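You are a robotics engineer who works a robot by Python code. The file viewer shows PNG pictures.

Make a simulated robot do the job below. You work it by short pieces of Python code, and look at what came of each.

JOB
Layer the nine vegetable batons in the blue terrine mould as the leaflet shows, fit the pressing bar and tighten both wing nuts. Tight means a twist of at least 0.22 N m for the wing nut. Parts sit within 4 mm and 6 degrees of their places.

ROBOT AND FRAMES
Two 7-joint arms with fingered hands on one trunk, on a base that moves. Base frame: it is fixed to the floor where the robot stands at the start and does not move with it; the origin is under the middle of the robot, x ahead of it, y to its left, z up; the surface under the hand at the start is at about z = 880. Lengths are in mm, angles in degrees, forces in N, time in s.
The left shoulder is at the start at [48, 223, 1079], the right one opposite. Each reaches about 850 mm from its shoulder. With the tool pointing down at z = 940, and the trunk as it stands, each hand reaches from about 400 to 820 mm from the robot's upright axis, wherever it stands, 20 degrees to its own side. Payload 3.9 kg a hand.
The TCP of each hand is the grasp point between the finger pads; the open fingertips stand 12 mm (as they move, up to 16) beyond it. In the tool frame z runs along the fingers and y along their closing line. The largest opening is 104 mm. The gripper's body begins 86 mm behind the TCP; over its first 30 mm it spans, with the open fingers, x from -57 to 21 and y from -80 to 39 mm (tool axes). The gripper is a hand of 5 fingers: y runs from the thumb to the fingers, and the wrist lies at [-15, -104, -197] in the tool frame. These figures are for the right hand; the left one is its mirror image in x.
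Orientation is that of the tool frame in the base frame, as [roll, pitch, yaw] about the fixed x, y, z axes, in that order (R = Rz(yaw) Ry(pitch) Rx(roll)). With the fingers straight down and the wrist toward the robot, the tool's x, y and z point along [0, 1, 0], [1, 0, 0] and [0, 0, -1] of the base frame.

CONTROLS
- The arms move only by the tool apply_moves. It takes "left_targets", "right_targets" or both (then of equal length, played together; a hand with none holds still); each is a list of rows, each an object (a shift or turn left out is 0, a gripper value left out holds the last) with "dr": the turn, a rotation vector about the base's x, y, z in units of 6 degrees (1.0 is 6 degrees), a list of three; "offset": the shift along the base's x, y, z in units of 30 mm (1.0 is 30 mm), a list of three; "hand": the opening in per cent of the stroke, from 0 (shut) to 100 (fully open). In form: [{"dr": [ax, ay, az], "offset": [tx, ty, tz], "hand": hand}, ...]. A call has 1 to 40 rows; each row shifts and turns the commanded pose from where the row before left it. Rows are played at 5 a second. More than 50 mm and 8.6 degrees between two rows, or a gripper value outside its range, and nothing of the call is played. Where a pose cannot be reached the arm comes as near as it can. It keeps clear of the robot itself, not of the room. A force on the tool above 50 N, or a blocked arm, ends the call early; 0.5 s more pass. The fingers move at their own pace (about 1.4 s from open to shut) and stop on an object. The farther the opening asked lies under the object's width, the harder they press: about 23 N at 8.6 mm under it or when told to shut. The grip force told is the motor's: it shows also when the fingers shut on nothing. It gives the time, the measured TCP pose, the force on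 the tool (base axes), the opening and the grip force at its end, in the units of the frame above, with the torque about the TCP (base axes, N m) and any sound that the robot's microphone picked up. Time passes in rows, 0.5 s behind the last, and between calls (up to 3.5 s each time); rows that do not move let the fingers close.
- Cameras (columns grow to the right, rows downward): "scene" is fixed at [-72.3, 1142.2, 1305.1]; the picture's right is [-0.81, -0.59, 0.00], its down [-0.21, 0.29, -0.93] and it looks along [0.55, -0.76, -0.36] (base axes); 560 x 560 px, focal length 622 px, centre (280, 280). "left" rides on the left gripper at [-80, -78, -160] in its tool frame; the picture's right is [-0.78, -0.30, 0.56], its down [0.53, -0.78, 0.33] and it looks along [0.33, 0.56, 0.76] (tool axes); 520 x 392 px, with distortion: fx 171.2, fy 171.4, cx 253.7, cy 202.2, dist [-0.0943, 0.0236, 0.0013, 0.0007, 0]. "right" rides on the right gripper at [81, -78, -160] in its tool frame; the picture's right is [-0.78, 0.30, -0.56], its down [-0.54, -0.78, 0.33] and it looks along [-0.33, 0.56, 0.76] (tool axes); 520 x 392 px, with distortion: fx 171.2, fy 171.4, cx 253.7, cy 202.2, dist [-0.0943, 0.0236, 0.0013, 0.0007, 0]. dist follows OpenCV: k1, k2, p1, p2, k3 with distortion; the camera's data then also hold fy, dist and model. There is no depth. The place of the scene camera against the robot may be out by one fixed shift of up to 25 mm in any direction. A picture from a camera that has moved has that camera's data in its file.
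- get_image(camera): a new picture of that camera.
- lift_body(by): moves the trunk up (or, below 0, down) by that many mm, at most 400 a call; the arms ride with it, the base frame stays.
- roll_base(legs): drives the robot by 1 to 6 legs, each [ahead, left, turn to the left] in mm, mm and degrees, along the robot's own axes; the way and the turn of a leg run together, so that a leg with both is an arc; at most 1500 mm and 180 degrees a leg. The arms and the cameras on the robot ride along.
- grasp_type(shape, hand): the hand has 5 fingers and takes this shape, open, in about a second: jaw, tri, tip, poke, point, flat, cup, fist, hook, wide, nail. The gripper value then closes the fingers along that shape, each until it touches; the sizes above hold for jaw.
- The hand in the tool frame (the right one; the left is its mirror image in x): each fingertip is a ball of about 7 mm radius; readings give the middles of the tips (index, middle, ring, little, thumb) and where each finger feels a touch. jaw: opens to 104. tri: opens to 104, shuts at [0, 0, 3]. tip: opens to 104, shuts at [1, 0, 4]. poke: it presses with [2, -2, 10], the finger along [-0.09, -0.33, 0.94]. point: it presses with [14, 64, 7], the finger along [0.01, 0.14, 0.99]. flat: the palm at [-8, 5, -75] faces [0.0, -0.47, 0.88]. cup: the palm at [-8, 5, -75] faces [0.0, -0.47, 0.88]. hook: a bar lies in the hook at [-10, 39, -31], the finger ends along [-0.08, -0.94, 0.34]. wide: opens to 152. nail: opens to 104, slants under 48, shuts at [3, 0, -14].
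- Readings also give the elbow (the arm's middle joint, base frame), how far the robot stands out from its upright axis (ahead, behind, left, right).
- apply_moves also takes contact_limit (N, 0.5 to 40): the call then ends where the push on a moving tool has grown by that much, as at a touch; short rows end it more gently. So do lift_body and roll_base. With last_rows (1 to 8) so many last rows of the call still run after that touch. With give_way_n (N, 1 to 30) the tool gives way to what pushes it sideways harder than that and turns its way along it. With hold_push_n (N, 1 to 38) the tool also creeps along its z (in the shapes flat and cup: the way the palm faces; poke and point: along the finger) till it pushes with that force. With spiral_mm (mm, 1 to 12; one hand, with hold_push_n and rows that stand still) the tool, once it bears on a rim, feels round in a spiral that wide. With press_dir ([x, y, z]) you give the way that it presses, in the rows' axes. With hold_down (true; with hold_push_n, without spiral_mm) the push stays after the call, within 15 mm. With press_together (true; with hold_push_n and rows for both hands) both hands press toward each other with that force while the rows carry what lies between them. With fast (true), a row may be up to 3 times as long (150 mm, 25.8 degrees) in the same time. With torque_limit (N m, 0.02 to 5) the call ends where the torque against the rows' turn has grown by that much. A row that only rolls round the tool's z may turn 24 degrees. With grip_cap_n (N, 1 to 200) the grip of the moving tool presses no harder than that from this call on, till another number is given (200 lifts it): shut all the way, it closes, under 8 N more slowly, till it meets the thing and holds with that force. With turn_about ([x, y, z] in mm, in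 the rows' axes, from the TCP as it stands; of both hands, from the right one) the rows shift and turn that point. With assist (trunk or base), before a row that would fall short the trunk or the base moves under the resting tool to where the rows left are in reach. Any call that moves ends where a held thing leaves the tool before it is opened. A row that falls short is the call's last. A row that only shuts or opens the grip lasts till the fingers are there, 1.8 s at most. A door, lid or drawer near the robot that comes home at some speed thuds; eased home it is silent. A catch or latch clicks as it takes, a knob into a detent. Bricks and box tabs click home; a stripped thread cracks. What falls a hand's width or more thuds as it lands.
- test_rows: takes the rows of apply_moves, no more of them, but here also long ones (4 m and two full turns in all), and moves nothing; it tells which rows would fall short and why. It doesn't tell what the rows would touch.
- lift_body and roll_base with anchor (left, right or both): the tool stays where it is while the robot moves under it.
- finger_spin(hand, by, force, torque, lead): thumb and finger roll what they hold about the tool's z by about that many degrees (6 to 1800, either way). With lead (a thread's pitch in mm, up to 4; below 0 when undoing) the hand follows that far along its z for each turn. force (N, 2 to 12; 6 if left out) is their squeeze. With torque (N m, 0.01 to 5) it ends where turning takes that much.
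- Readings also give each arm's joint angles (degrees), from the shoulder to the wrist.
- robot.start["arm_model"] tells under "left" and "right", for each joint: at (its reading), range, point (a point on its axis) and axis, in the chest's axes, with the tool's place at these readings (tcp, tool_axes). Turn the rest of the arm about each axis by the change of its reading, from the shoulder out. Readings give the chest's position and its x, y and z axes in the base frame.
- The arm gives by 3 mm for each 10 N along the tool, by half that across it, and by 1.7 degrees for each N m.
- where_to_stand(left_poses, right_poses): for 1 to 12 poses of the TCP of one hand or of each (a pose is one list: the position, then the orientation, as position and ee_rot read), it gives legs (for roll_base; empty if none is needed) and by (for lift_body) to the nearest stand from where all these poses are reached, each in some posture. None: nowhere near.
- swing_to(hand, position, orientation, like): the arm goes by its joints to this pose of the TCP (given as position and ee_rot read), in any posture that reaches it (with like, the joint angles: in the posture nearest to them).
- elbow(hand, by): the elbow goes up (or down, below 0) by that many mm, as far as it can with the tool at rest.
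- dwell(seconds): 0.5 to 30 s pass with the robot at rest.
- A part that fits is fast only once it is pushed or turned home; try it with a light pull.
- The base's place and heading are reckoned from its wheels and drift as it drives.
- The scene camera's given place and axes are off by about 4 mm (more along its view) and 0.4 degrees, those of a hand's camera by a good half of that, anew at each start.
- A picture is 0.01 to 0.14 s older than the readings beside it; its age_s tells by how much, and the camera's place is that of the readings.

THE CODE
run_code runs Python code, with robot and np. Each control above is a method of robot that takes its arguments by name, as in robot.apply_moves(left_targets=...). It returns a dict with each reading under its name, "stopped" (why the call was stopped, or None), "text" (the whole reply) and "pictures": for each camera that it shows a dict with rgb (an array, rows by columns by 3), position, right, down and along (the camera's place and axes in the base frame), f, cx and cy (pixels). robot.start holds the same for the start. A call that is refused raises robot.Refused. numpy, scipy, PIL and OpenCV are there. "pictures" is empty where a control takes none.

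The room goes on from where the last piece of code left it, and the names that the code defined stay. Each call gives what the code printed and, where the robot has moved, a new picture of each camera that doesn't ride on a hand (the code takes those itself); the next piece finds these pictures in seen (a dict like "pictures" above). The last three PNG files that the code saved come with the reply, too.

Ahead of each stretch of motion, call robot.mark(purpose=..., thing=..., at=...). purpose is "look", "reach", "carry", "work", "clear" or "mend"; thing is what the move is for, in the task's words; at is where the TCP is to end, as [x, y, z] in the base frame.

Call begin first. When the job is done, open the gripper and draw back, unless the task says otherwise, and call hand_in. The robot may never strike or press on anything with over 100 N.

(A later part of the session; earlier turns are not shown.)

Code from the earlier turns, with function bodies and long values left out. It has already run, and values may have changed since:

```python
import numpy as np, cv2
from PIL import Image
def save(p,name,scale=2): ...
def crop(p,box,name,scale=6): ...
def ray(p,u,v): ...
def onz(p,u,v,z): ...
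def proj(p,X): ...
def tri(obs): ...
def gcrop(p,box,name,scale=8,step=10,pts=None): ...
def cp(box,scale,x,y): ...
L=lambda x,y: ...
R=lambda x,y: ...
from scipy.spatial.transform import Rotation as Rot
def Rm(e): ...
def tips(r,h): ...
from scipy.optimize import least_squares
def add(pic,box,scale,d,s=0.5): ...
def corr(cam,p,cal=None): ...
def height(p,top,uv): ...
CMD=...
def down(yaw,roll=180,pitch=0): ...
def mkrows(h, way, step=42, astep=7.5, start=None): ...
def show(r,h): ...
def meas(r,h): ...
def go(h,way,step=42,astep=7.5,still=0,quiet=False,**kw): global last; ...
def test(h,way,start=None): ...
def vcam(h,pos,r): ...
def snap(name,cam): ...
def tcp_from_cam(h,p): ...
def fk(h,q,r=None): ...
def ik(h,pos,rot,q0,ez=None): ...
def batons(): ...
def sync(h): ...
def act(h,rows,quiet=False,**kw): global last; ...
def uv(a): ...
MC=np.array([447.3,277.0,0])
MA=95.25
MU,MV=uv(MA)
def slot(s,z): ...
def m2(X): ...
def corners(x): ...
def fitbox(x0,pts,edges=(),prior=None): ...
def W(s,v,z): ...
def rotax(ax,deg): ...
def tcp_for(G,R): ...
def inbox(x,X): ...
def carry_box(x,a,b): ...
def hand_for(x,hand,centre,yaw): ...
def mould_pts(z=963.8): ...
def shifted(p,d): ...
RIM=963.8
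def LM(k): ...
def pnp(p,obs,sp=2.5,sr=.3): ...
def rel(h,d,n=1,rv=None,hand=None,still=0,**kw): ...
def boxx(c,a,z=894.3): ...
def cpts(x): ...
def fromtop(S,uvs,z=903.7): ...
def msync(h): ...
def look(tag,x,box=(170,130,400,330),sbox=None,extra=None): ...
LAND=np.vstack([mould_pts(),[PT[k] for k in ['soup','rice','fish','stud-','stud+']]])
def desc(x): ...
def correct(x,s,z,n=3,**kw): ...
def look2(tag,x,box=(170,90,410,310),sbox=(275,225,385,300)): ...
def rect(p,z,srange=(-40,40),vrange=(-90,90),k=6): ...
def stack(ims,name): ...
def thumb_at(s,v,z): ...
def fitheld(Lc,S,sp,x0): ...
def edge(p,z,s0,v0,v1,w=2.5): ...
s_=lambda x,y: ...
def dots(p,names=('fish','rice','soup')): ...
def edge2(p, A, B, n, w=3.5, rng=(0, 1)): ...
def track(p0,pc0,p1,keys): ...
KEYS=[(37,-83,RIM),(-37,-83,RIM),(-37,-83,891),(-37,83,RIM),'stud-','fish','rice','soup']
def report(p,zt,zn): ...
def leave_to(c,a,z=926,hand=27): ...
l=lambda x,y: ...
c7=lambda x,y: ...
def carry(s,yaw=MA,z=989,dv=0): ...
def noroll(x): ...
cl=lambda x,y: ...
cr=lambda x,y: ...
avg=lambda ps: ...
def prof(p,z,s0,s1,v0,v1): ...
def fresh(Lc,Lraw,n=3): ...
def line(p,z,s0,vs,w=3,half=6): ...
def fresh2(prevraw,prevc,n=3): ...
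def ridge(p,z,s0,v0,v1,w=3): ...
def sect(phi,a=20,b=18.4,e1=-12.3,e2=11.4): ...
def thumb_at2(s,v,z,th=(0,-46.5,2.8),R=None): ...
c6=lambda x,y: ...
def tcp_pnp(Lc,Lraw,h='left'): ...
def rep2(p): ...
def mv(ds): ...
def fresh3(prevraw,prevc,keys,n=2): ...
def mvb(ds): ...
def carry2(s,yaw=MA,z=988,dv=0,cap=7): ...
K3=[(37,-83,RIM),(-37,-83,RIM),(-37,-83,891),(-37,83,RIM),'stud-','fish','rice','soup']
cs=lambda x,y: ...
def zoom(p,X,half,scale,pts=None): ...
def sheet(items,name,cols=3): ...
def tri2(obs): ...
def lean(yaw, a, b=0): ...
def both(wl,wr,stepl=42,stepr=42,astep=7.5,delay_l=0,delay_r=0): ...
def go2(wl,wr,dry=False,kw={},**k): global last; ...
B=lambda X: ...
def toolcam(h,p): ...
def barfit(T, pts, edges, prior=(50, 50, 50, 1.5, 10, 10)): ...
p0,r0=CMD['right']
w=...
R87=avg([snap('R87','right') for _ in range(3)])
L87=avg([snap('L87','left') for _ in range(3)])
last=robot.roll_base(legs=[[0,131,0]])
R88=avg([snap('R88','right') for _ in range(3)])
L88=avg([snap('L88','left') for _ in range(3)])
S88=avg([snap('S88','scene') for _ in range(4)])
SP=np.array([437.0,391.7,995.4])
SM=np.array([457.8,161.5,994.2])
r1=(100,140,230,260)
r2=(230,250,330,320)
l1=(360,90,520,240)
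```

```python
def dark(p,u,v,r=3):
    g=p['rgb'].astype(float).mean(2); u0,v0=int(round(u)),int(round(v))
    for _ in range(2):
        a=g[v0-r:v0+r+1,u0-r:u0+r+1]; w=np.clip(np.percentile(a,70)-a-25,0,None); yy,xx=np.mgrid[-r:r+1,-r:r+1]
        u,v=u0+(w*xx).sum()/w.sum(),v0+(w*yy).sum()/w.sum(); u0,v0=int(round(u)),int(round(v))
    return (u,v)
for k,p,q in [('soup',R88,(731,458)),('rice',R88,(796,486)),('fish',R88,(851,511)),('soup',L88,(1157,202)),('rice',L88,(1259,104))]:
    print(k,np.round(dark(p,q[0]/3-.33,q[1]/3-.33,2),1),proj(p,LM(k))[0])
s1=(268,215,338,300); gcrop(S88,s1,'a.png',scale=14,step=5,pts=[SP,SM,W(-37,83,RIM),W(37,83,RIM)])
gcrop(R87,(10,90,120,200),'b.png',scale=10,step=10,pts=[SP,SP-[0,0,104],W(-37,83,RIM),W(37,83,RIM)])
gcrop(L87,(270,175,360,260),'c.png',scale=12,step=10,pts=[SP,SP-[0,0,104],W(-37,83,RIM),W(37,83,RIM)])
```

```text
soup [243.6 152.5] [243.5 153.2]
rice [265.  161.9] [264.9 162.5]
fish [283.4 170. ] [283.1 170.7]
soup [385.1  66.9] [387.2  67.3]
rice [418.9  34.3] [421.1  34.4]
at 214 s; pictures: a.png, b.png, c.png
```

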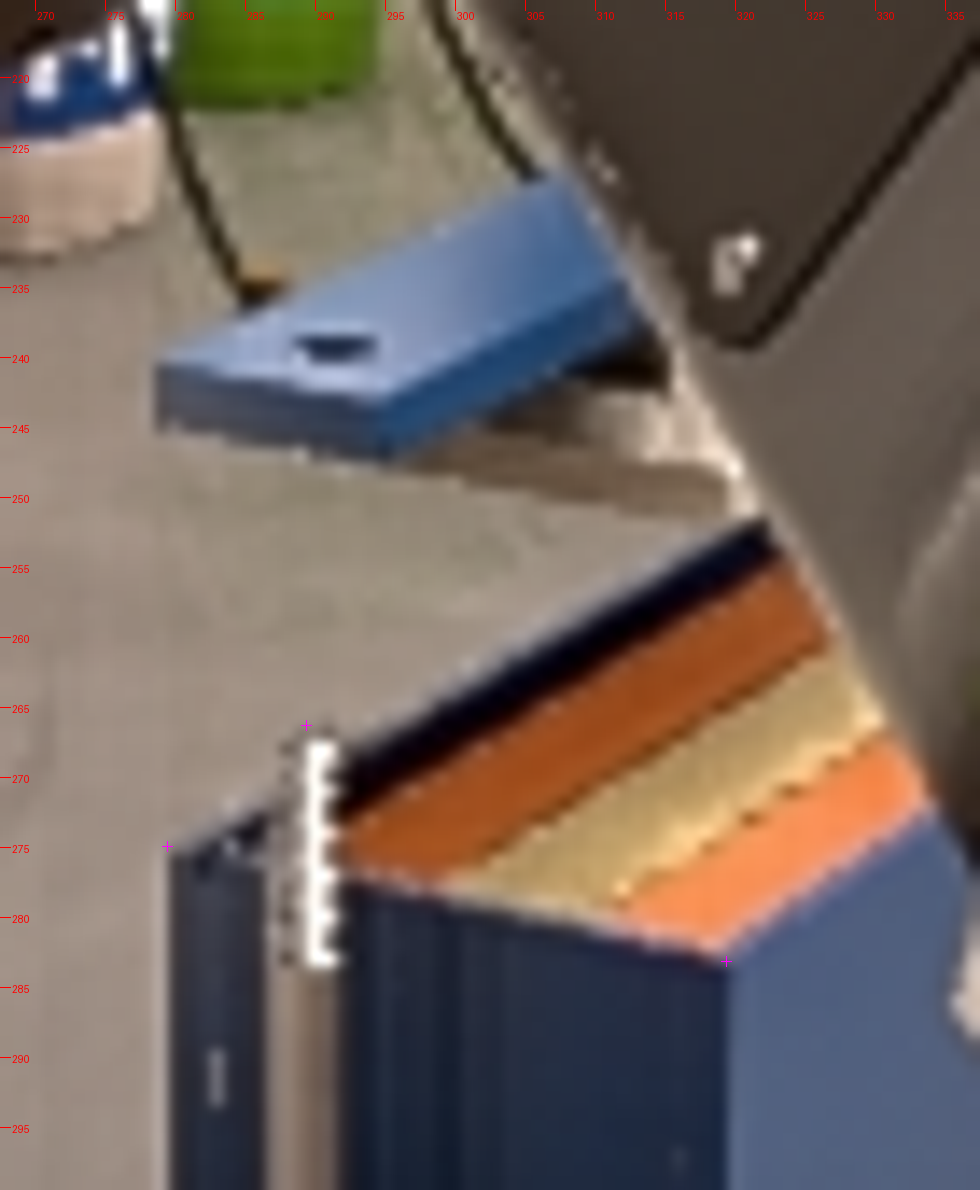

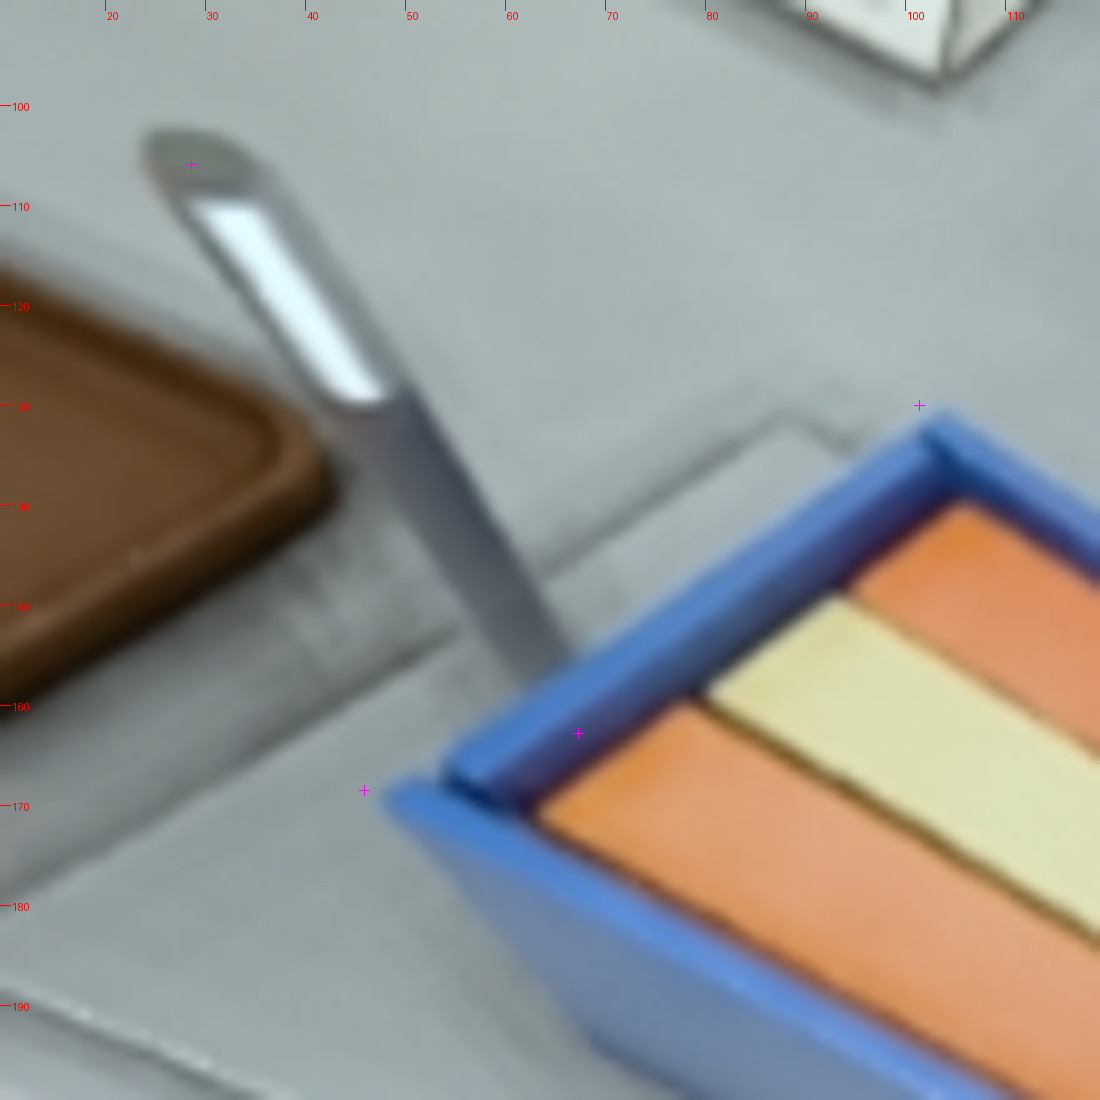

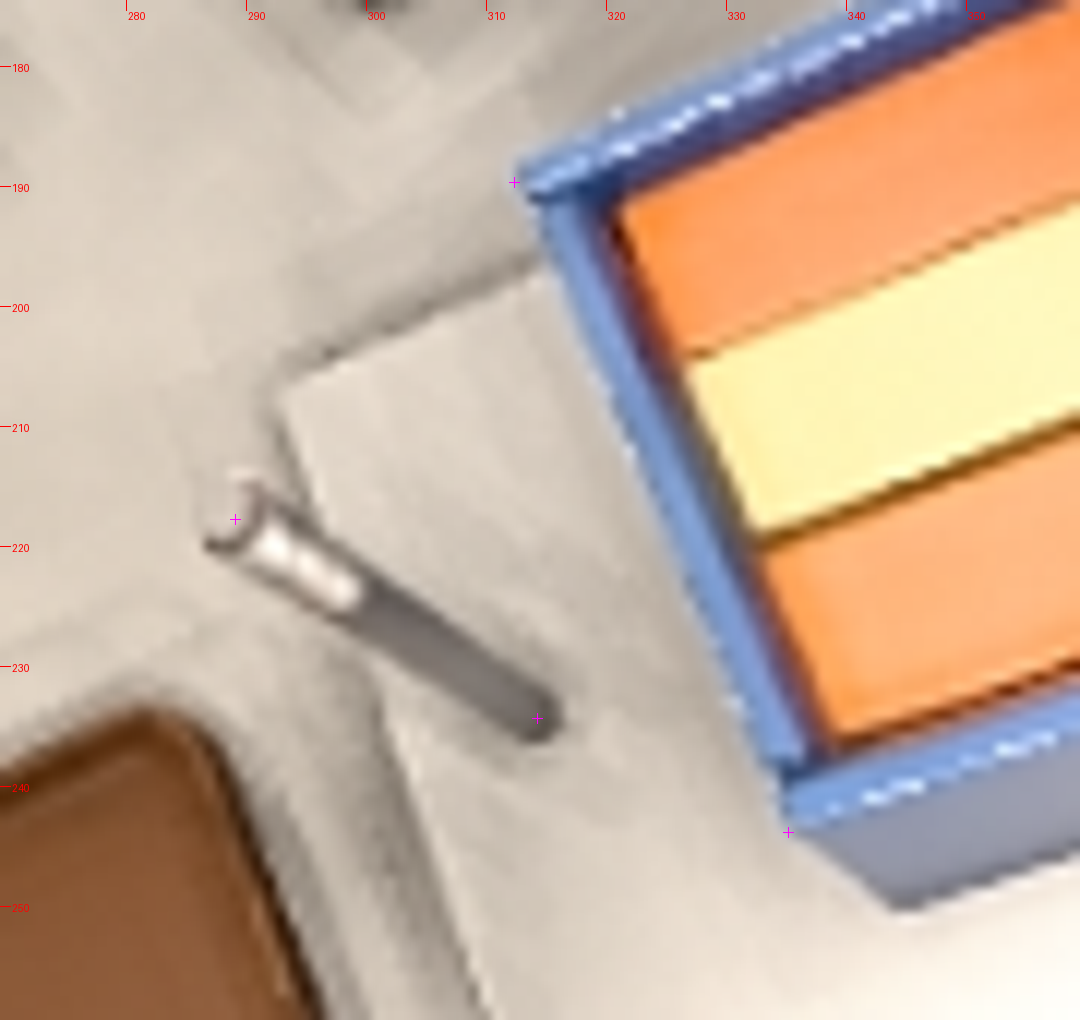

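```python
def barX(d,X):  # X in bar axes (s,v,z up), origin at the middle of its top; d=(s,v,z, turn about s, v, z)
    Q=Rot.from_rotvec(np.radians(d[3]*MU+d[4]*MV+d[5]*np.array([0,0,1.])))
    return W(d[0],d[1],d[2])+Q.apply(X[0]*MU+X[1]*MV+np.array([0,0,X[2]]))
def bundle(cams,obs,z0,sig=None):
    n=len(cams); names=list(cams)
    def pt(k,x):
        if k[0]=='b': return barX(x[:6],k[1])
        if k[0]=='top': return W(x[6],x[7],x[8])
        if k[0]=='foot': return W(x[6],x[7],891)
        if k[0]=='m':
            s,v,z=k[1]; return W(s,v+(x[9] if v>0 else 0),z)
        return LM(k[1])
    def f(x):
        r=[]
        for c,k,q,sg in obs:
            i=names.index(c); r.append((proj(shifted(cams[c],x[10+6*i:16+6*i]),pt(k,x))[0]-q)/sg)
        pr=[(x[10+6*i:16+6*i])/np.array([2.5]*3+[.35]*3)*(3 if c[0]=='S' else 1) for i,c in enumerate(names)]
        return np.concatenate(r+pr+[[x[3]/3,x[4]/5,(x[6])/1,(x[7]-115)/1,(x[8]-995)/1.5,x[9]/1.5]])
    x0=np.r_[0,0,z0,0,0,0,0,115,995,0,np.zeros(6*n)]
    s=least_squares(f,x0,loss='soft_l1',f_scale=2); x=s.x
    C=np.linalg.inv(s.jac.T@s.jac)
    print('bar',np.round(x[:6],2),'+-',np.round(np.sqrt(np.diag(C))[:6],2)); print('stud+',np.round(x[6:10],1))
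    for sg,st in ((1,np.array([x[6],x[7]])),(-1,np.array([0,x[7]-230]))):
        h=barX(x[:6],(0,115*sg,-6)); print('hole',sg,'underside (s,v,z)',np.round([(h-np.r_[MC[:2],0])@MU-st[0],(h-np.r_[MC[:2],0])@MV-st[1],h[2]],1))
    for i,c in enumerate(names): print(c,np.round(x[10+6*i:16+6*i],1))
    print([(o[0],o[1][0],np.round(r*o[3],1).tolist()) for o,r in zip(obs,s.fun[:2*len(obs)].reshape(-1,2)) if np.abs(r).max()>1.5])
    return x,{c:shifted(cams[c],x[10+6*i:16+6*i]) for i,c in enumerate(names)}
r7=(10,90,120,200); l7=(270,175,360,260)
OB0=[('R87',('top',),cp(r7,10,198,158),.5),('R87',('m',(-37,83,RIM)),cp(r7,10,378,797),.6),('R87',('m',(37,83,RIM)),cp(r7,10,941,408),.6),('R87',('m',(-37,-83,RIM)),(562/3-.33,727/3-.33),.8),
 ('R87',('l','soup'),dark(R87,196.3,110.7,2),.3),('R87',('l','rice'),dark(R87,222.7,123.5,2),.3),('R87',('l','fish'),dark(R87,245.3,134.5,2),.3),
 ('L87',('top',),cp(l7,12,228,511),.5),('L87',('foot',),cp(l7,12,536,717),.5),('L87',('m',(-37,83,RIM)),cp(l7,12,788,826),.5),('L87',('m',(37,83,RIM)),cp(l7,12,515,170),.6),('L87',('m',(-37,83,891)),cp(l7,12,900,912),.6),
 ('L87',('l','soup'),dark(L87,309.5,109,2),.3),('L87',('l','rice'),dark(L87,333.3,85.3,2),.3),('L87',('l','fish'),dark(L87,358.2,60.8,2),.3)]
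OB=OB0+[('R88',('b',(0,115,0)),cp(r1,9,510,330),.3),('R88',('b',(14,130,0)),cp(r1,9,464,150),.5),('R88',('b',(-14,130,0)),cp(r1,9,281,345),.5),('R88',('b',(0,-115,0)),cp(r2,12,1060,313),.3),('R88',('b',(-14,-130,0)),cp(r2,12,1128,468),.7),
 ('R88',('foot',),cp(r1,9,412,690),.4),('R88',('m',(-37,83,891)),cp(r1,9,468,966),.5),('R88',('m',(-37,-83,RIM)),cp(r2,12,373,492),.5),
 ('R88',('l','soup'),(243.6,152.5),.3),('R88',('l','rice'),(265,161.9),.3),('R88',('l','fish'),(283.4,170),.3),
 ('L88',('b',(0,115,0)),cp(l1,8,772,378),.4),('L88',('b',(14,130,0)),cp(l1,8,428,370),.5),('L88',('b',(-14,130,0)),cp(l1,8,664,600),.5),('L88',('top',),cp(l1,8,560,653),.4),('L88',('foot',),cp(l1,8,395,953),.5),('L88',('m',(-37,83,RIM)),cp(l1,8,1175,933),.6),('L88',('m',(-37,83,891)),cp(l1,8,826,1085),.5),
 ('L88',('l','soup'),(385.1,66.9),.3),('L88',('l','rice'),(418.9,34.3),.3),
 ('S88',('b',(0,115,0)),cp(s1,14,337,347),.3),('S88',('b',(14,130,0)),cp(s1,14,155,367),.4),('S88',('b',(-14,130,0)),cp(s1,14,385,402),.4),('S88',('top',),cp(s1,14,307,728),.4),('S88',('m',(37,83,RIM)),cp(s1,14,170,853),.4),('S88',('m',(-37,83,RIM)),cp(s1,14,726,955),.4)]
xb,CC=bundle(dict(R88=R88,L88=L88,S88=S88,R87=R87,L87=L87),OB,1038)
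print(m2(last['right_position']))
```

```text
bar [  -1.8   -2.4 1038.1    0.5    0.8   -0.3] +- [0.5 0.6 0.6 0.2 1.1 0.2]
stud+ [  0.3 115.5 995.4  -0.7]
hole 1 underside (s,v,z) [  -1.5   -2.9 1033.1]
hole -1 underside (s,v,z) [  -2.4   -2.9 1031.1]
R88 [ 0.8 -0.6 -1.9  0.   0.  -0.1]
L88 [-0.7 -3.2 -2.6  0.3 -0.2 -0.2]
S88 [ 0.1  0.1  0.  -0.  -0.   0. ]
R87 [-0.1  1.3 -2.7  0.1 -0.1  0.1]
L87 [-0.1 -0.3 -1.9  0.1  0.   0.1]
[('R87', 'm', [-0.6, 1.3]), ('L88', 'm', [0.1, -1.0]), ('L88', 'm', [-0.8, 0.2])]
[   0.8    0.2 1037.2]
at 214 s; pictures: none, as the robot has not moved
```

```python
rows=mv([(1.0,1.5,-10),(.7,1.0,-11),(.2,.4,-8),(0,0,-4.5)])
for r in rows[:2]: r['dr']=((np.array([0,0,.11])-0.25*MU)/6).tolist()
act('right',rows+[{'offset':[0,0,0]}])
R89=avg([snap('R89','right') for _ in range(3)]); L89=avg([snap('L89','left') for _ in range(3)]); S89=avg([snap('S89','scene') for _ in range(4)])
print(m2(last['right_position']),last['left_gripper_force'],last['left_finger_gap'])
r3=(115,140,245,270); gcrop(R89,r3,'a.png',scale=9,step=10)
r2=(240,250,340,320); gcrop(R89,r2,'b.png',scale=12,step=10)
l1=(360,110,520,240); gcrop(L89,l1,'c.png',scale=8,step=10)
```

```text
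t 215.2 stopped None
  right_position [449.3, 281.4, 1004.6]
  right_ee_rot [-180.0, 0.5, 95.3]
  right_force [-0.3, -0.2, -2.4]
  right_moment [0.01, 0.01, -0.02]
  right_finger_gap 22.7
  right_gripper_force 20.0
  right_shape tri
  right_fingertips [[8.0, 17.8, 4.0], [-10.2, 18.2, 4.1], [-25.8, -5.0, -64.5], [-38.0, -5.5, -70.8], [0.8, -19.4, 2.9]]
  right_touch [[8.2, 14.2, 4.0], [-10.6, 13.7, 4.7], None, None, [0.0, -14.5, 2.7]]
  right_joint angles [117.6, -4.3, -88.3, 90.4, -106.8, 90.0, -90.7]
  right joints allow a turn about the tool's z of [50.0, -60.0]
[   2.4    4.2 1004.6] 3.6 12.4
at 215 s; pictures: scene, a.png, b.png, c.png
```

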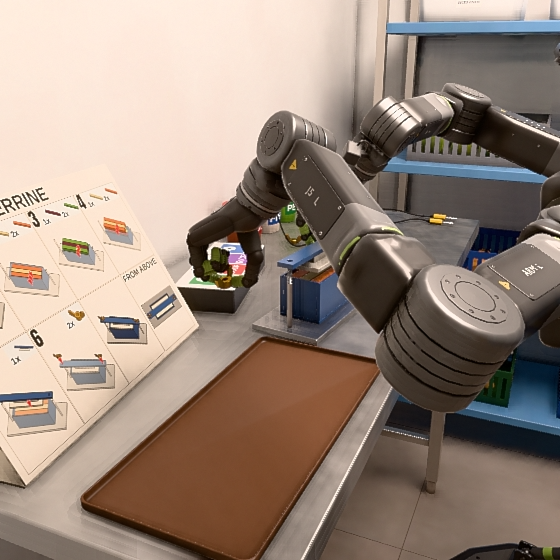

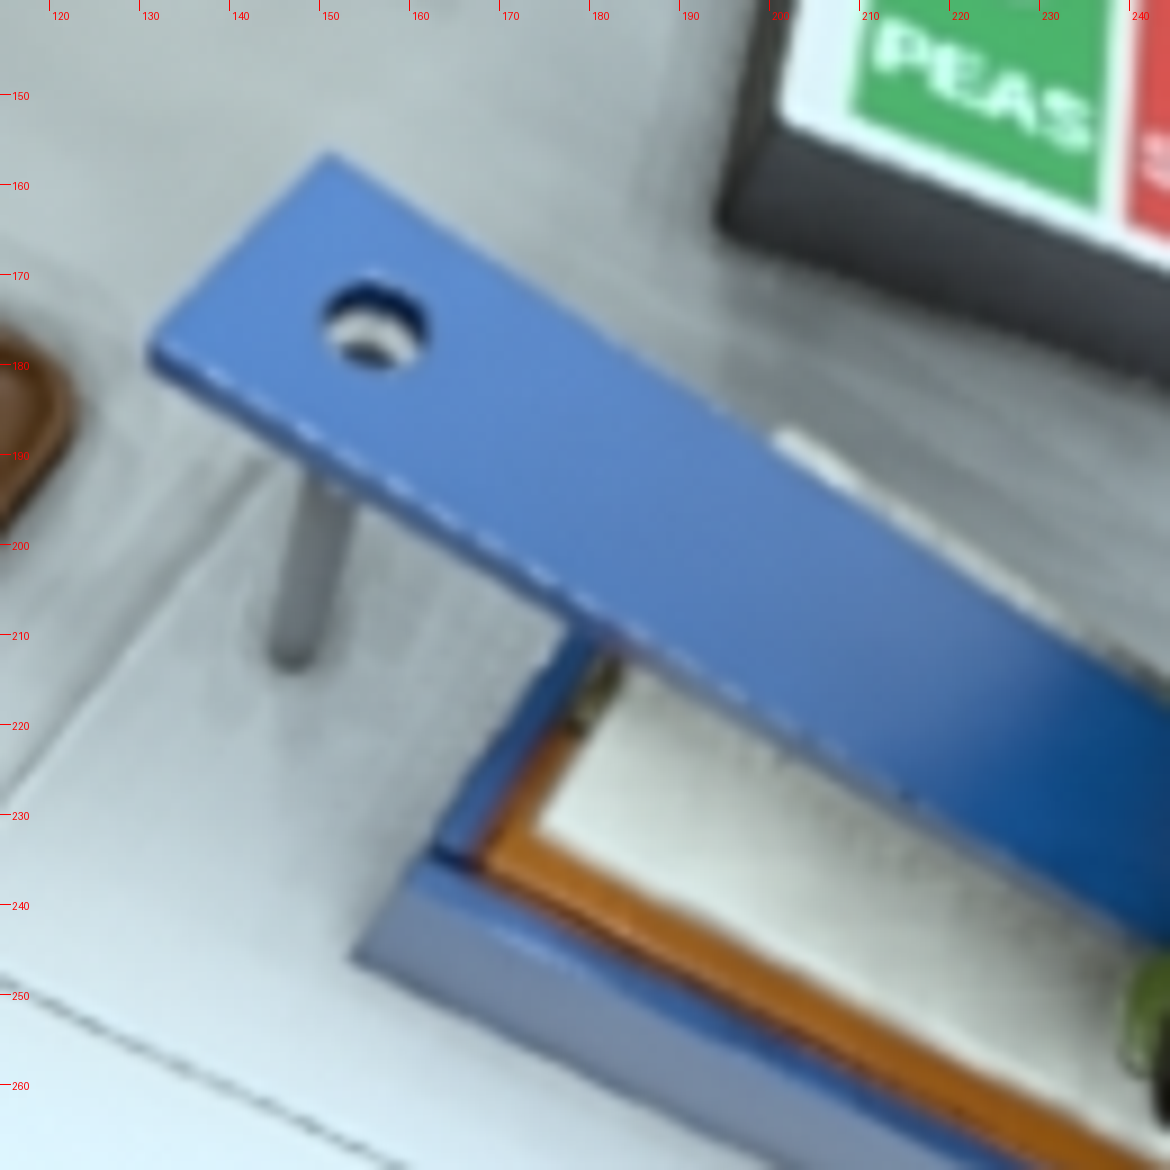

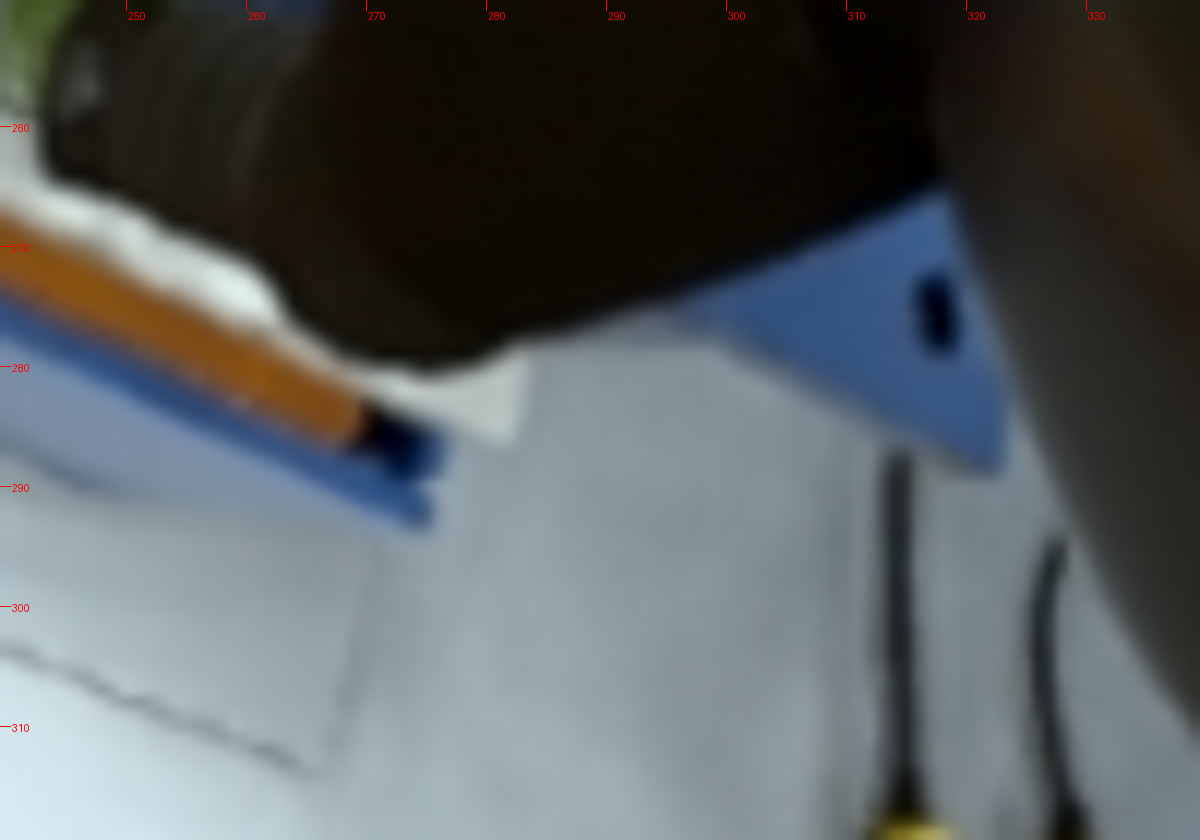

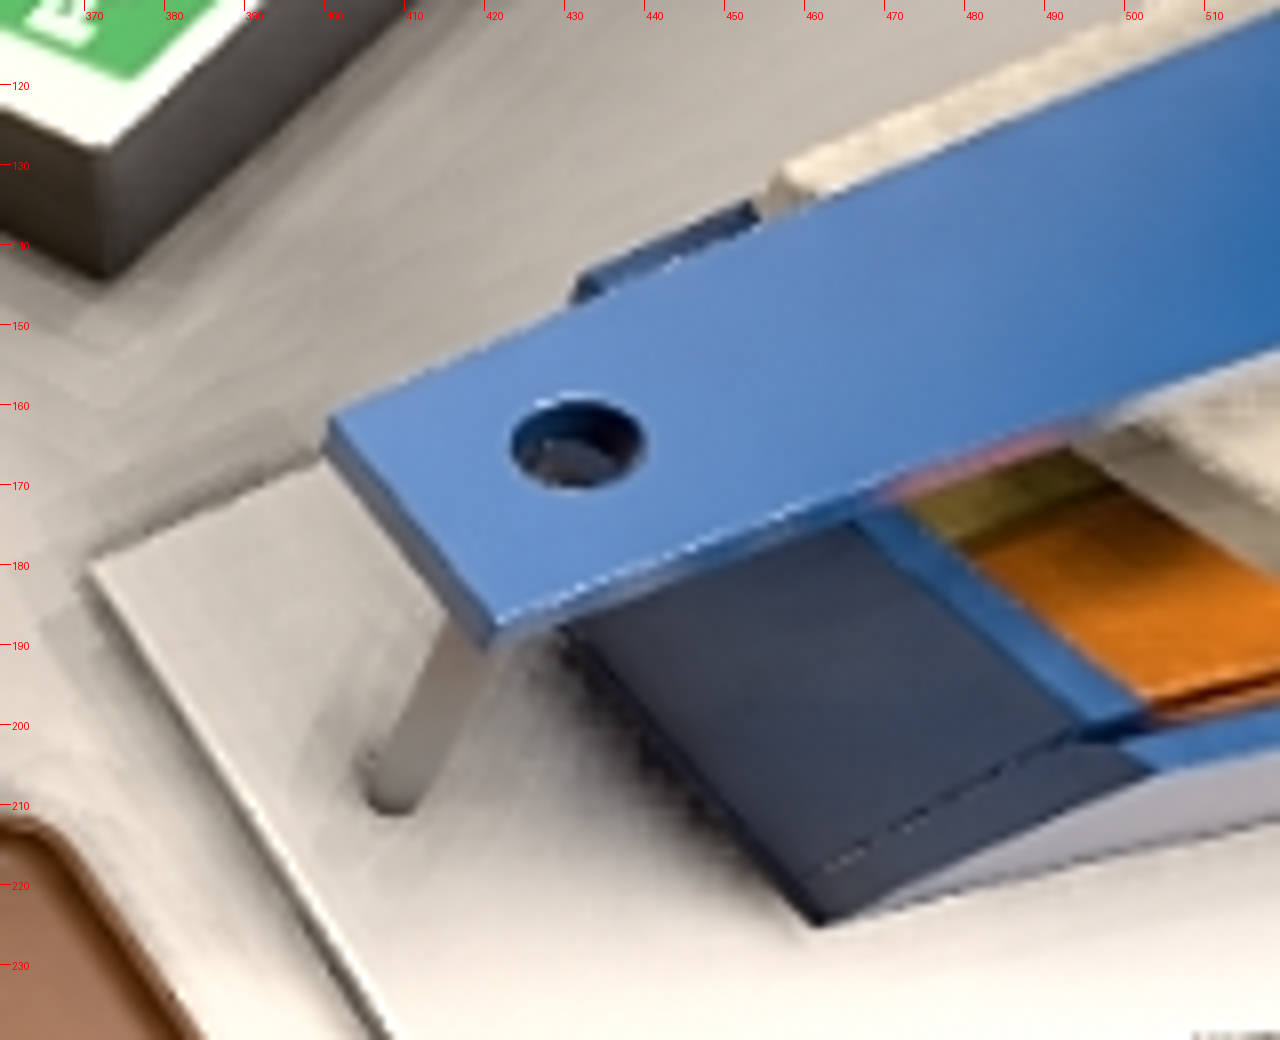

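```python
s1=(268,235,338,300); gcrop(S89,s1,'a.png',scale=14,step=5)
OBf=[o for o in OB if o[1][0]!='b']
OB2=OBf+[('R89',('b',(0,115,0)),cp(r3,9,375,330),.3),('R89',('b',(14,130,0)),cp(r3,9,329,150),.5),('R89',('b',(-14,130,0)),cp(r3,9,146,345),.5),('R89',('b',(0,-115,0)),cp(r2,12,938,313),.3),('R89',('b',(-14,-130,0)),cp(r2,12,1005,468),.7),
 ('R89',('foot',),cp(r3,9,292,652),.4),('R89',('m',(-37,83,891)),cp(r3,9,349,958),.5),('R89',('m',(-37,-83,RIM)),cp(r2,12,431,532),.5),
 ('L89',('b',(0,115,0)),cp(l1,8,578,444),.4),('L89',('b',(14,130,0)),cp(l1,8,329,417),.5),('L89',('b',(-14,130,0)),cp(l1,8,497,627),.5),('L89',('foot',),cp(l1,8,391,794),.5),('L89',('m',(-37,83,RIM)),cp(l1,8,1164,776),.6),('L89',('m',(-37,83,891)),cp(l1,8,820,927),.5)]
for c,p in(('R89',R89),('L89',L89)):
    for k in('soup','rice','fish'):
        q=proj(p,LM(k))[0]+((-2,0) if c[0]=='L' else (0,-.5))
        if 5<q[1]<380 and not(c[0]=='R' and k=='fish' and q[1]>172): OB2.append((c,('l',k),dark(p,*q,2),.3))
x2,CC2=bundle(dict(R88=R88,L88=L88,S88=S88,R87=R87,L87=L87,R89=R89,L89=L89),OB2,1005)
gcrop(CC2['S88']|{'rgb':S89['rgb']},s1,'a.png',scale=14,step=5,pts=[barX(x2[:6],X) for X in[(0,115,0),(14,130,0),(-14,130,0),(-14,130,-6)]])
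gcrop(CC2['R89'],(270,250,330,300),'b.png',scale=16,step=5,pts=[W(0,x2[7]-230,z) for z in(995,980,965,950,935)])
```

```text
bar [   0.3    0.5 1005.2    0.    -1.    -0.4] +- [0.5 0.5 0.9 0.3 1.7 0.2]
stud+ [  0.4 115.6 995.4  -0.6]
hole 1 underside (s,v,z) [  0.9  -0.1 999.2]
hole -1 underside (s,v,z) [ -0.4  -0.1 999.1]
R88 [ 1.2 -0.3 -1.6  0.   0.1 -0.1]
L88 [-0.1 -2.6 -2.1  0.3 -0.1 -0.2]
S88 [-0.  0.  0.  0. -0. -0.]
R87 [-0.   1.3 -2.6  0.1 -0.   0.1]
L87 [-0.  -0.2 -1.8  0.1  0.   0.1]
R89 [ 1.3 -0.1 -1.2 -0.1  0.2 -0.1]
L89 [-0.2 -3.6 -1.7  0.   0.  -0.1]
[('R87', 'm', [-0.6, 1.4]), ('L88', 'm', [-0.9, 0.2])]
at 215 s; pictures: a.png, b.png
```

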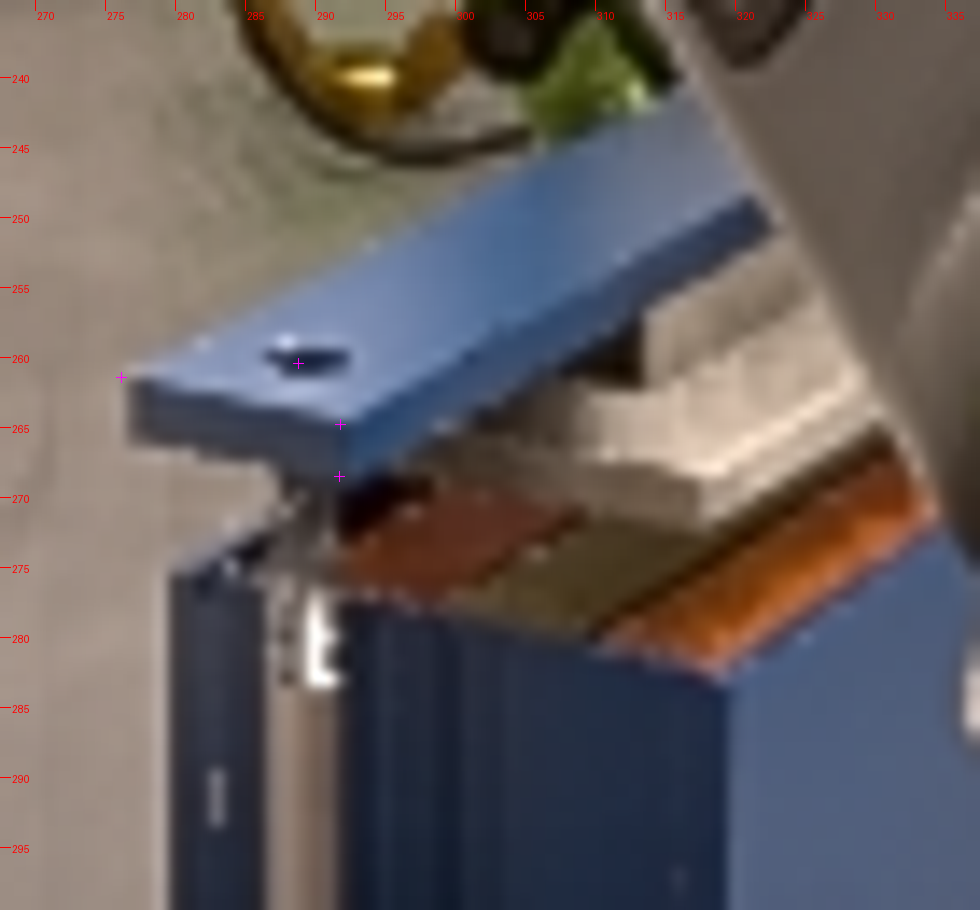

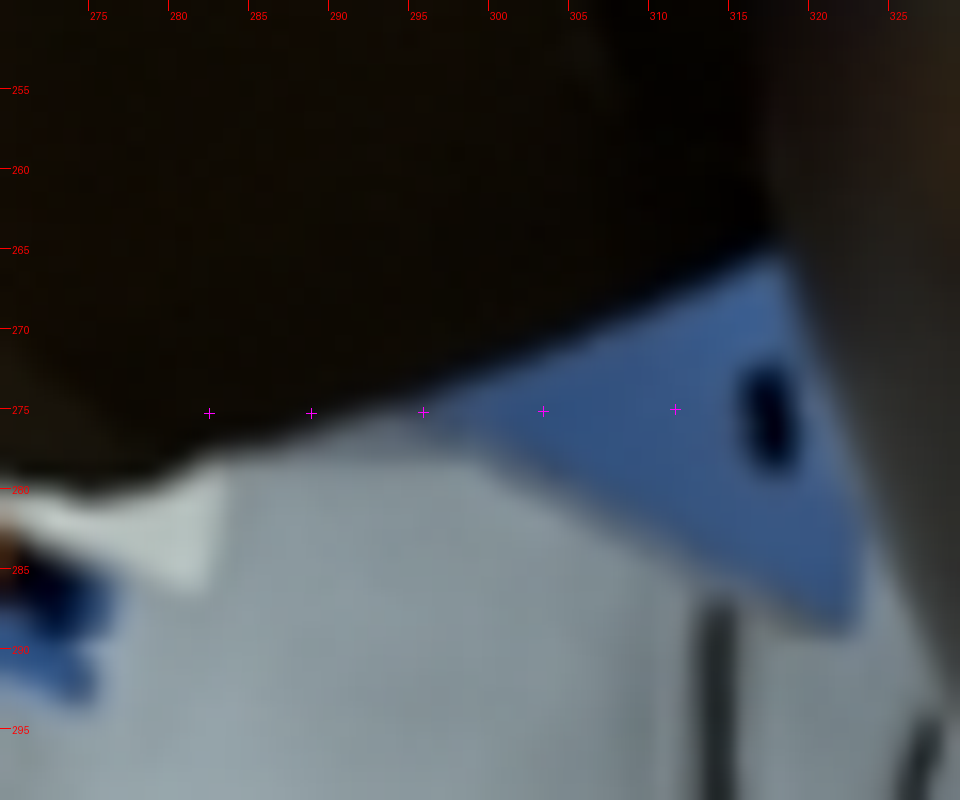

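```python
rows=mv([(-.3,0,-2)]+[(0,0,-2)]*3+[(0,0,-3)]*5)
rows[0]['dr']=[0,0,.1/6]
act('right',rows,contact_limit=3.5)
print(m2(last['right_position']),last['left_gripper_force'],last['left_finger_gap']); print([l for l in last['text'].split('\n') if 'sound' in l or 'stop' in l])
R90=avg([snap('R90','right') for _ in range(3)]); L90=avg([snap('L90','left') for _ in range(3)]); S90=avg([snap('S90','scene') for _ in range(4)])
gcrop(R90,(115,140,345,320),'a.png',scale=6,step=10)
gcrop(S90,s1,'b.png',scale=14,step=5)
gcrop(L90,l1,'c.png',scale=8,step=10)
```

```text
t 217.6 stopped stopped in row 9 (right hand): the force on the tool changed by as much as was asked; the commanded pose now lies on the row's line, as far along as the tool got
  right_position [448.0, 279.5, 985.9]
  right_ee_rot [-179.9, 0.6, 95.7]
  right_force [0.0, -0.3, -1.3]
  right_moment [0.02, 0.01, 0.02]
  right_finger_gap 22.8
  right_gripper_force 19.9
  right_shape tri
  right_fingertips [[8.6, 17.7, 2.9], [-10.2, 18.2, 4.1], [-25.8, -5.0, -64.5], [-38.0, -5.5, -70.8], [0.8, -19.4, 2.9]]
  right_touch [[7.6, 13.4, 2.5], [-10.3, 14.2, 4.4], None, None, [0.0, -13.4, 3.0]]
  right_joint angles [116.0, -4.1, -89.9, 91.8, -108.3, 88.9, -89.3]
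  right joints allow a turn about the tool's z of [50.0, -60.0]
  stopped in row 9 (right hand) the force on the tool changed by as much as was asked; the commanded pose now lies on the row's line, as far along as the tool got
[  0.9   2.4 985.9] 3.5 12.4
["stopped in row 9 (right hand): the force on the tool changed by as much as was asked; the commanded pose now lies on the row's line, as far along as the tool got"]
at 218 s; pictures: scene, a.png, b.png, c.png
```

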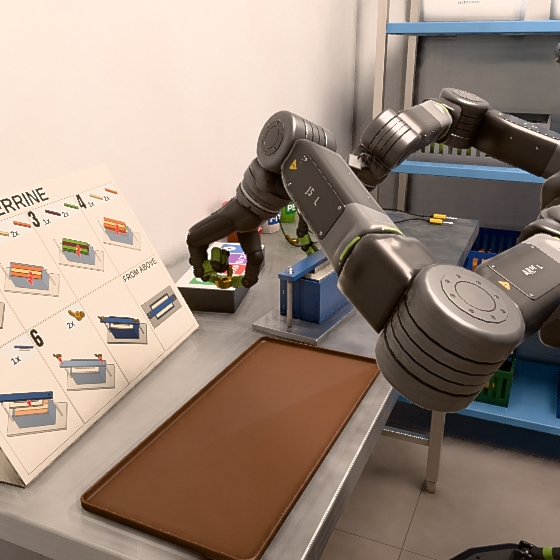

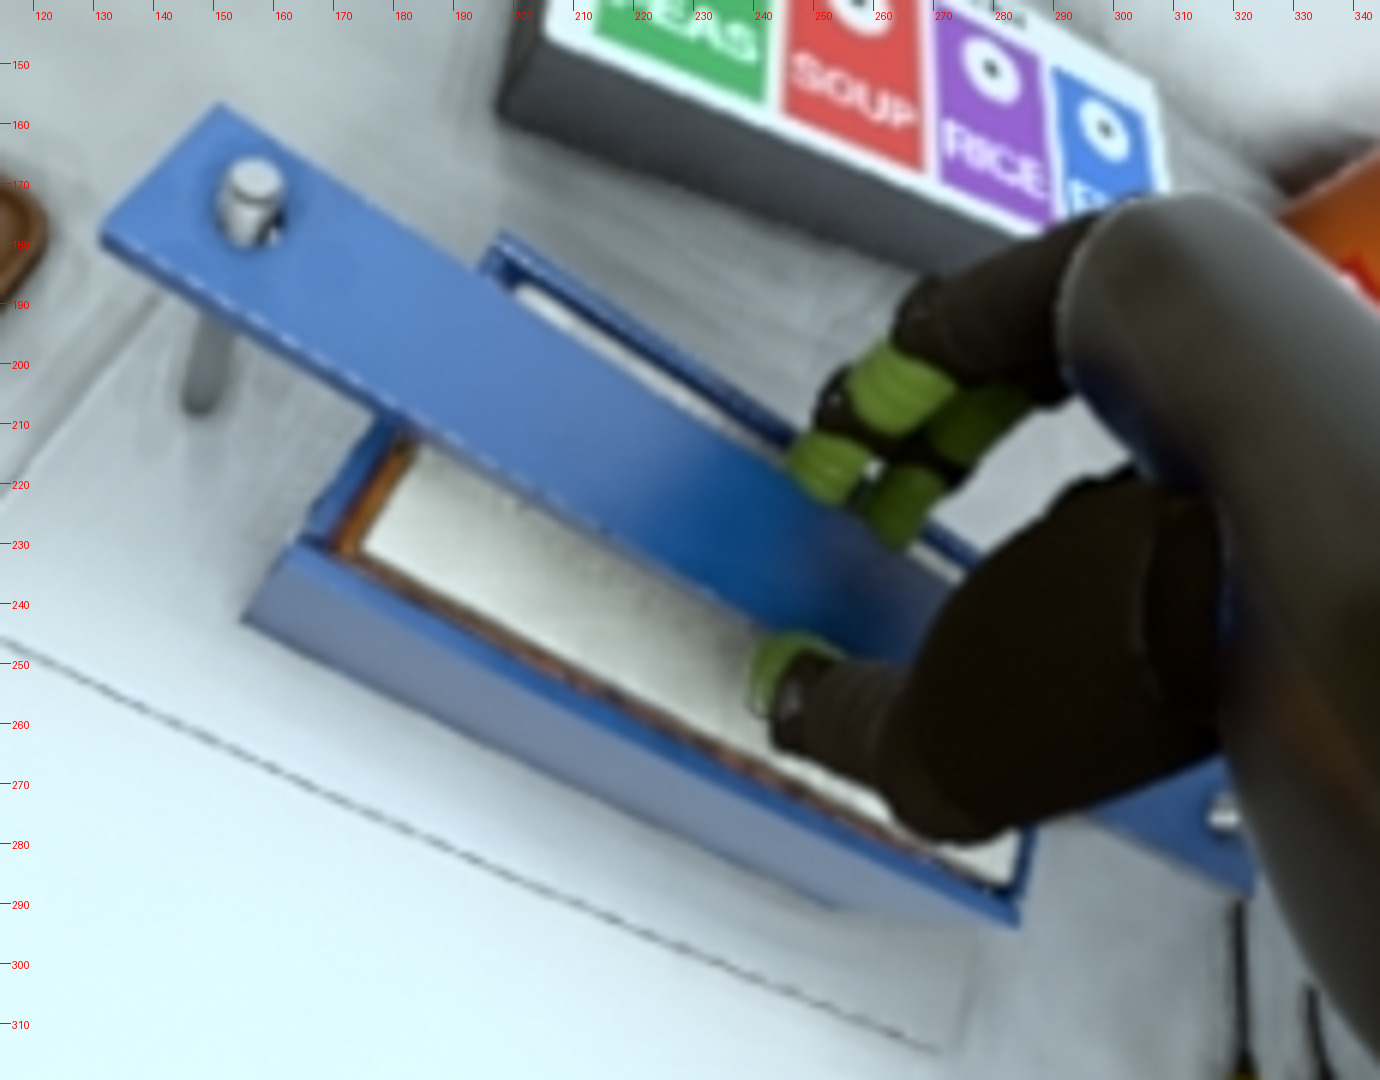

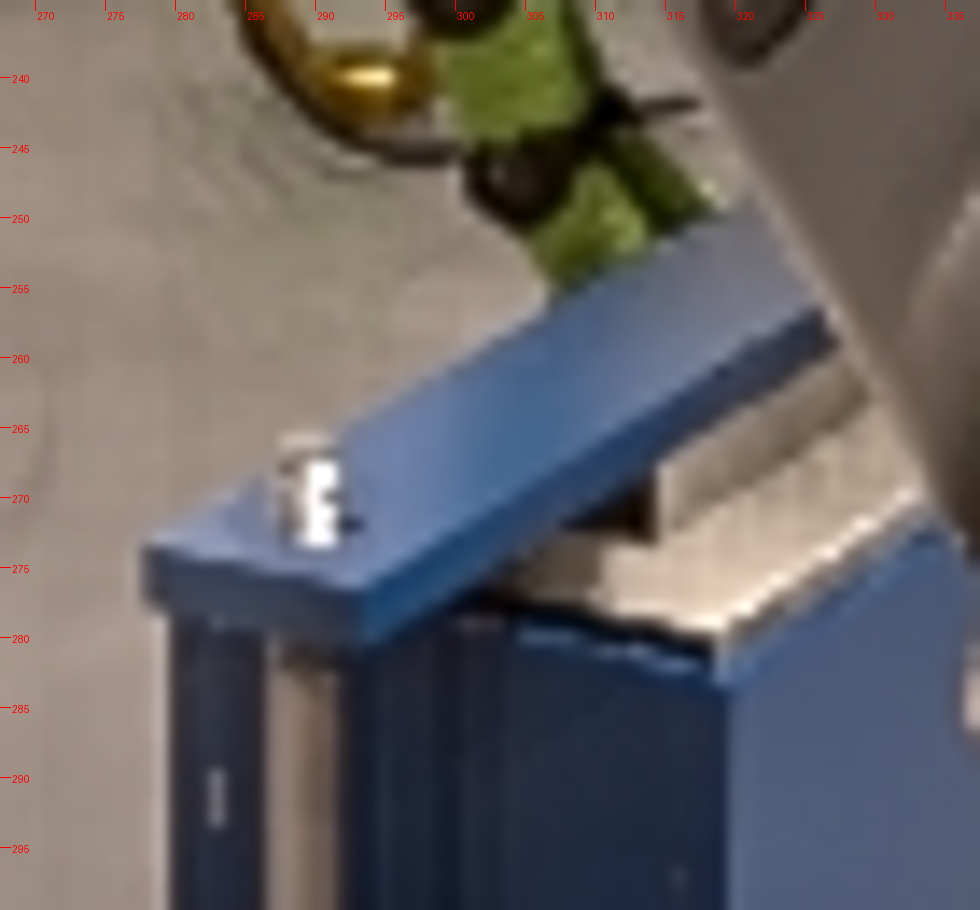

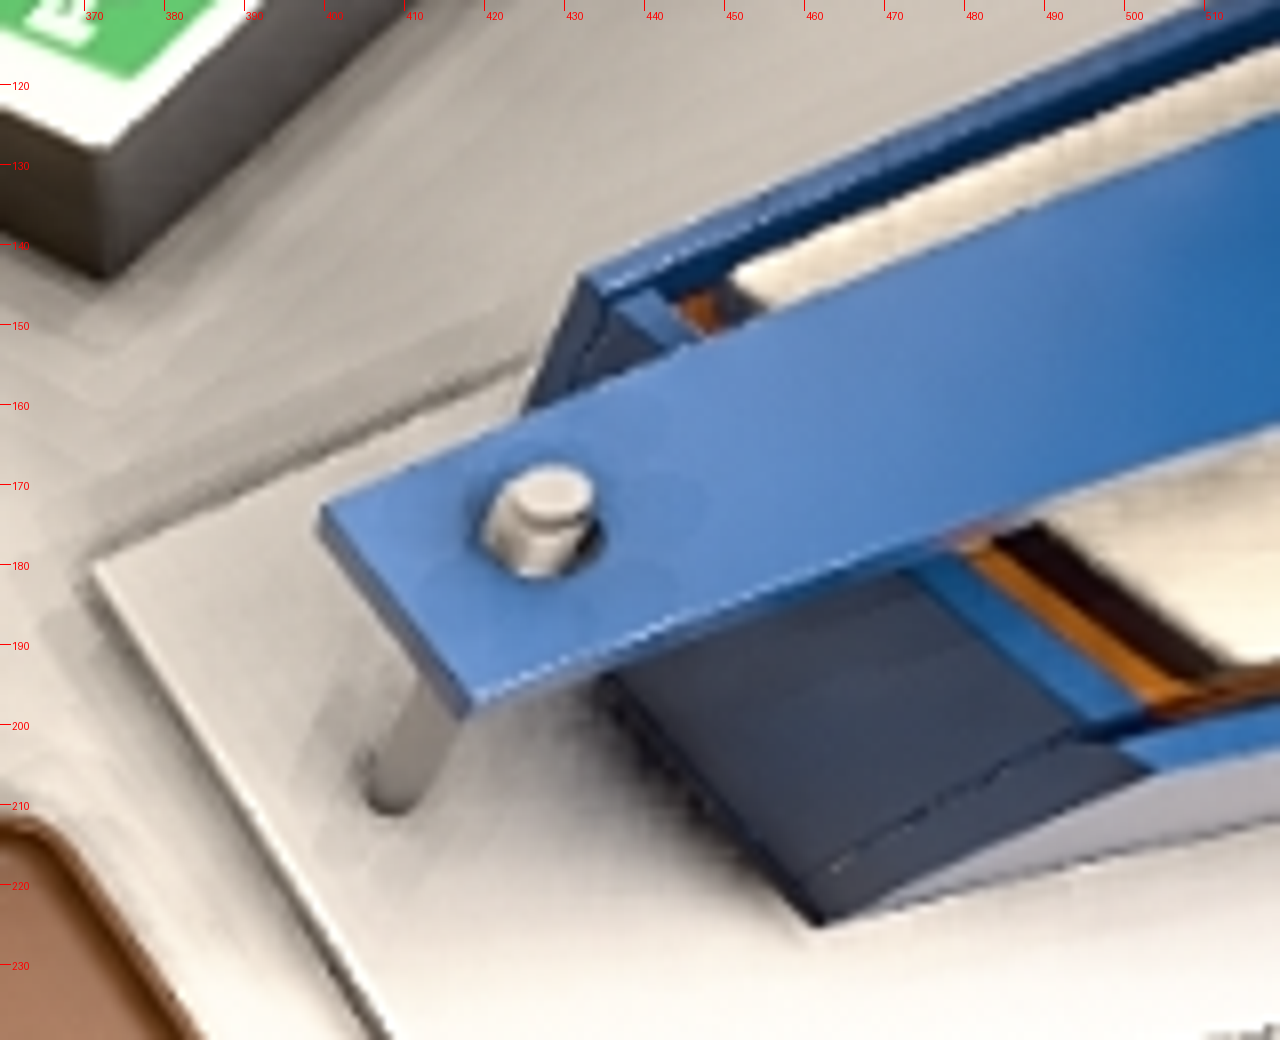

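```python
robot.mark(purpose='work',thing='pressing bar',at=[448,279,984])
act('right',[{'offset':[0,0,0]}]*3,hold_push_n=7)
print(m2(last['right_position']),last['left_gripper_force'],last['left_finger_gap']); print(last['text'][-400:])
L91=avg([snap('L91','left') for _ in range(3)]); S91=avg([snap('S91','scene') for _ in range(4)])
gcrop(S91,s1,'b.png',scale=14,step=5)
gcrop(L91,(220,195,280,265),'c.png',scale=14,step=5)
gcrop(S91,(195,250,255,305),'a.png',scale=16,step=5)
```

```text
t 218.3 stopped None
  right_position [449.5, 279.4, 985.4]
  right_ee_rot [-180.0, 0.6, 95.6]
  right_force [0.3, 0.2, 4.0]
  right_mean force [-0.07, 0.67, 0.67]
  right_moment [0.02, 0.0, 0.01]
  right_finger_gap 22.8
  right_gripper_force 19.8
  right_shape tri
  right_fingertips [[8.6, 17.7, 2.9], [-10.2, 18.2, 4.1], [-25.8, -5.0, -64.5], [-38.0, -5.5, -70.8], [0.8, -19.4, 2.9]]
  right_touch [[7.7, 14.1, 2.9], [-10.1, 13.8, 4.5], None, None, [-0.6, -13.8, 3.0]]
  right_joint angles [115.9, -4.1, -90.0, 91.9, -108.5, 88.8, -89.1]
  right joints allow a turn about the tool's z of [50.0, -60.0]
[  2.4   2.2 985.4] 4.4 12.4
 [115.9, -4.1, -90.0, 91.9, -108.5, 88.8, -89.1]
right_elbow: [352.3, -50.4, 1188.8]
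right joints allow a turn about the tool's z of: [50.0, -60.0]
trunk travel left (down, up): [-204.0, 187.0]
robot x, y, heading: [1.1, 130.7, -0.1]
stands out: [505.0, 413.0, 618.0, 279.0]
chest position: [9.4, 135.5, 1086.8]
chest axes: [[0.992, -0.0032, -0.1264], [0.0029, 1.0, -0.0027], [0.1264, 0.0023, 0.992]]
at 218 s; pictures: scene, b.png, c.png, a.png
```

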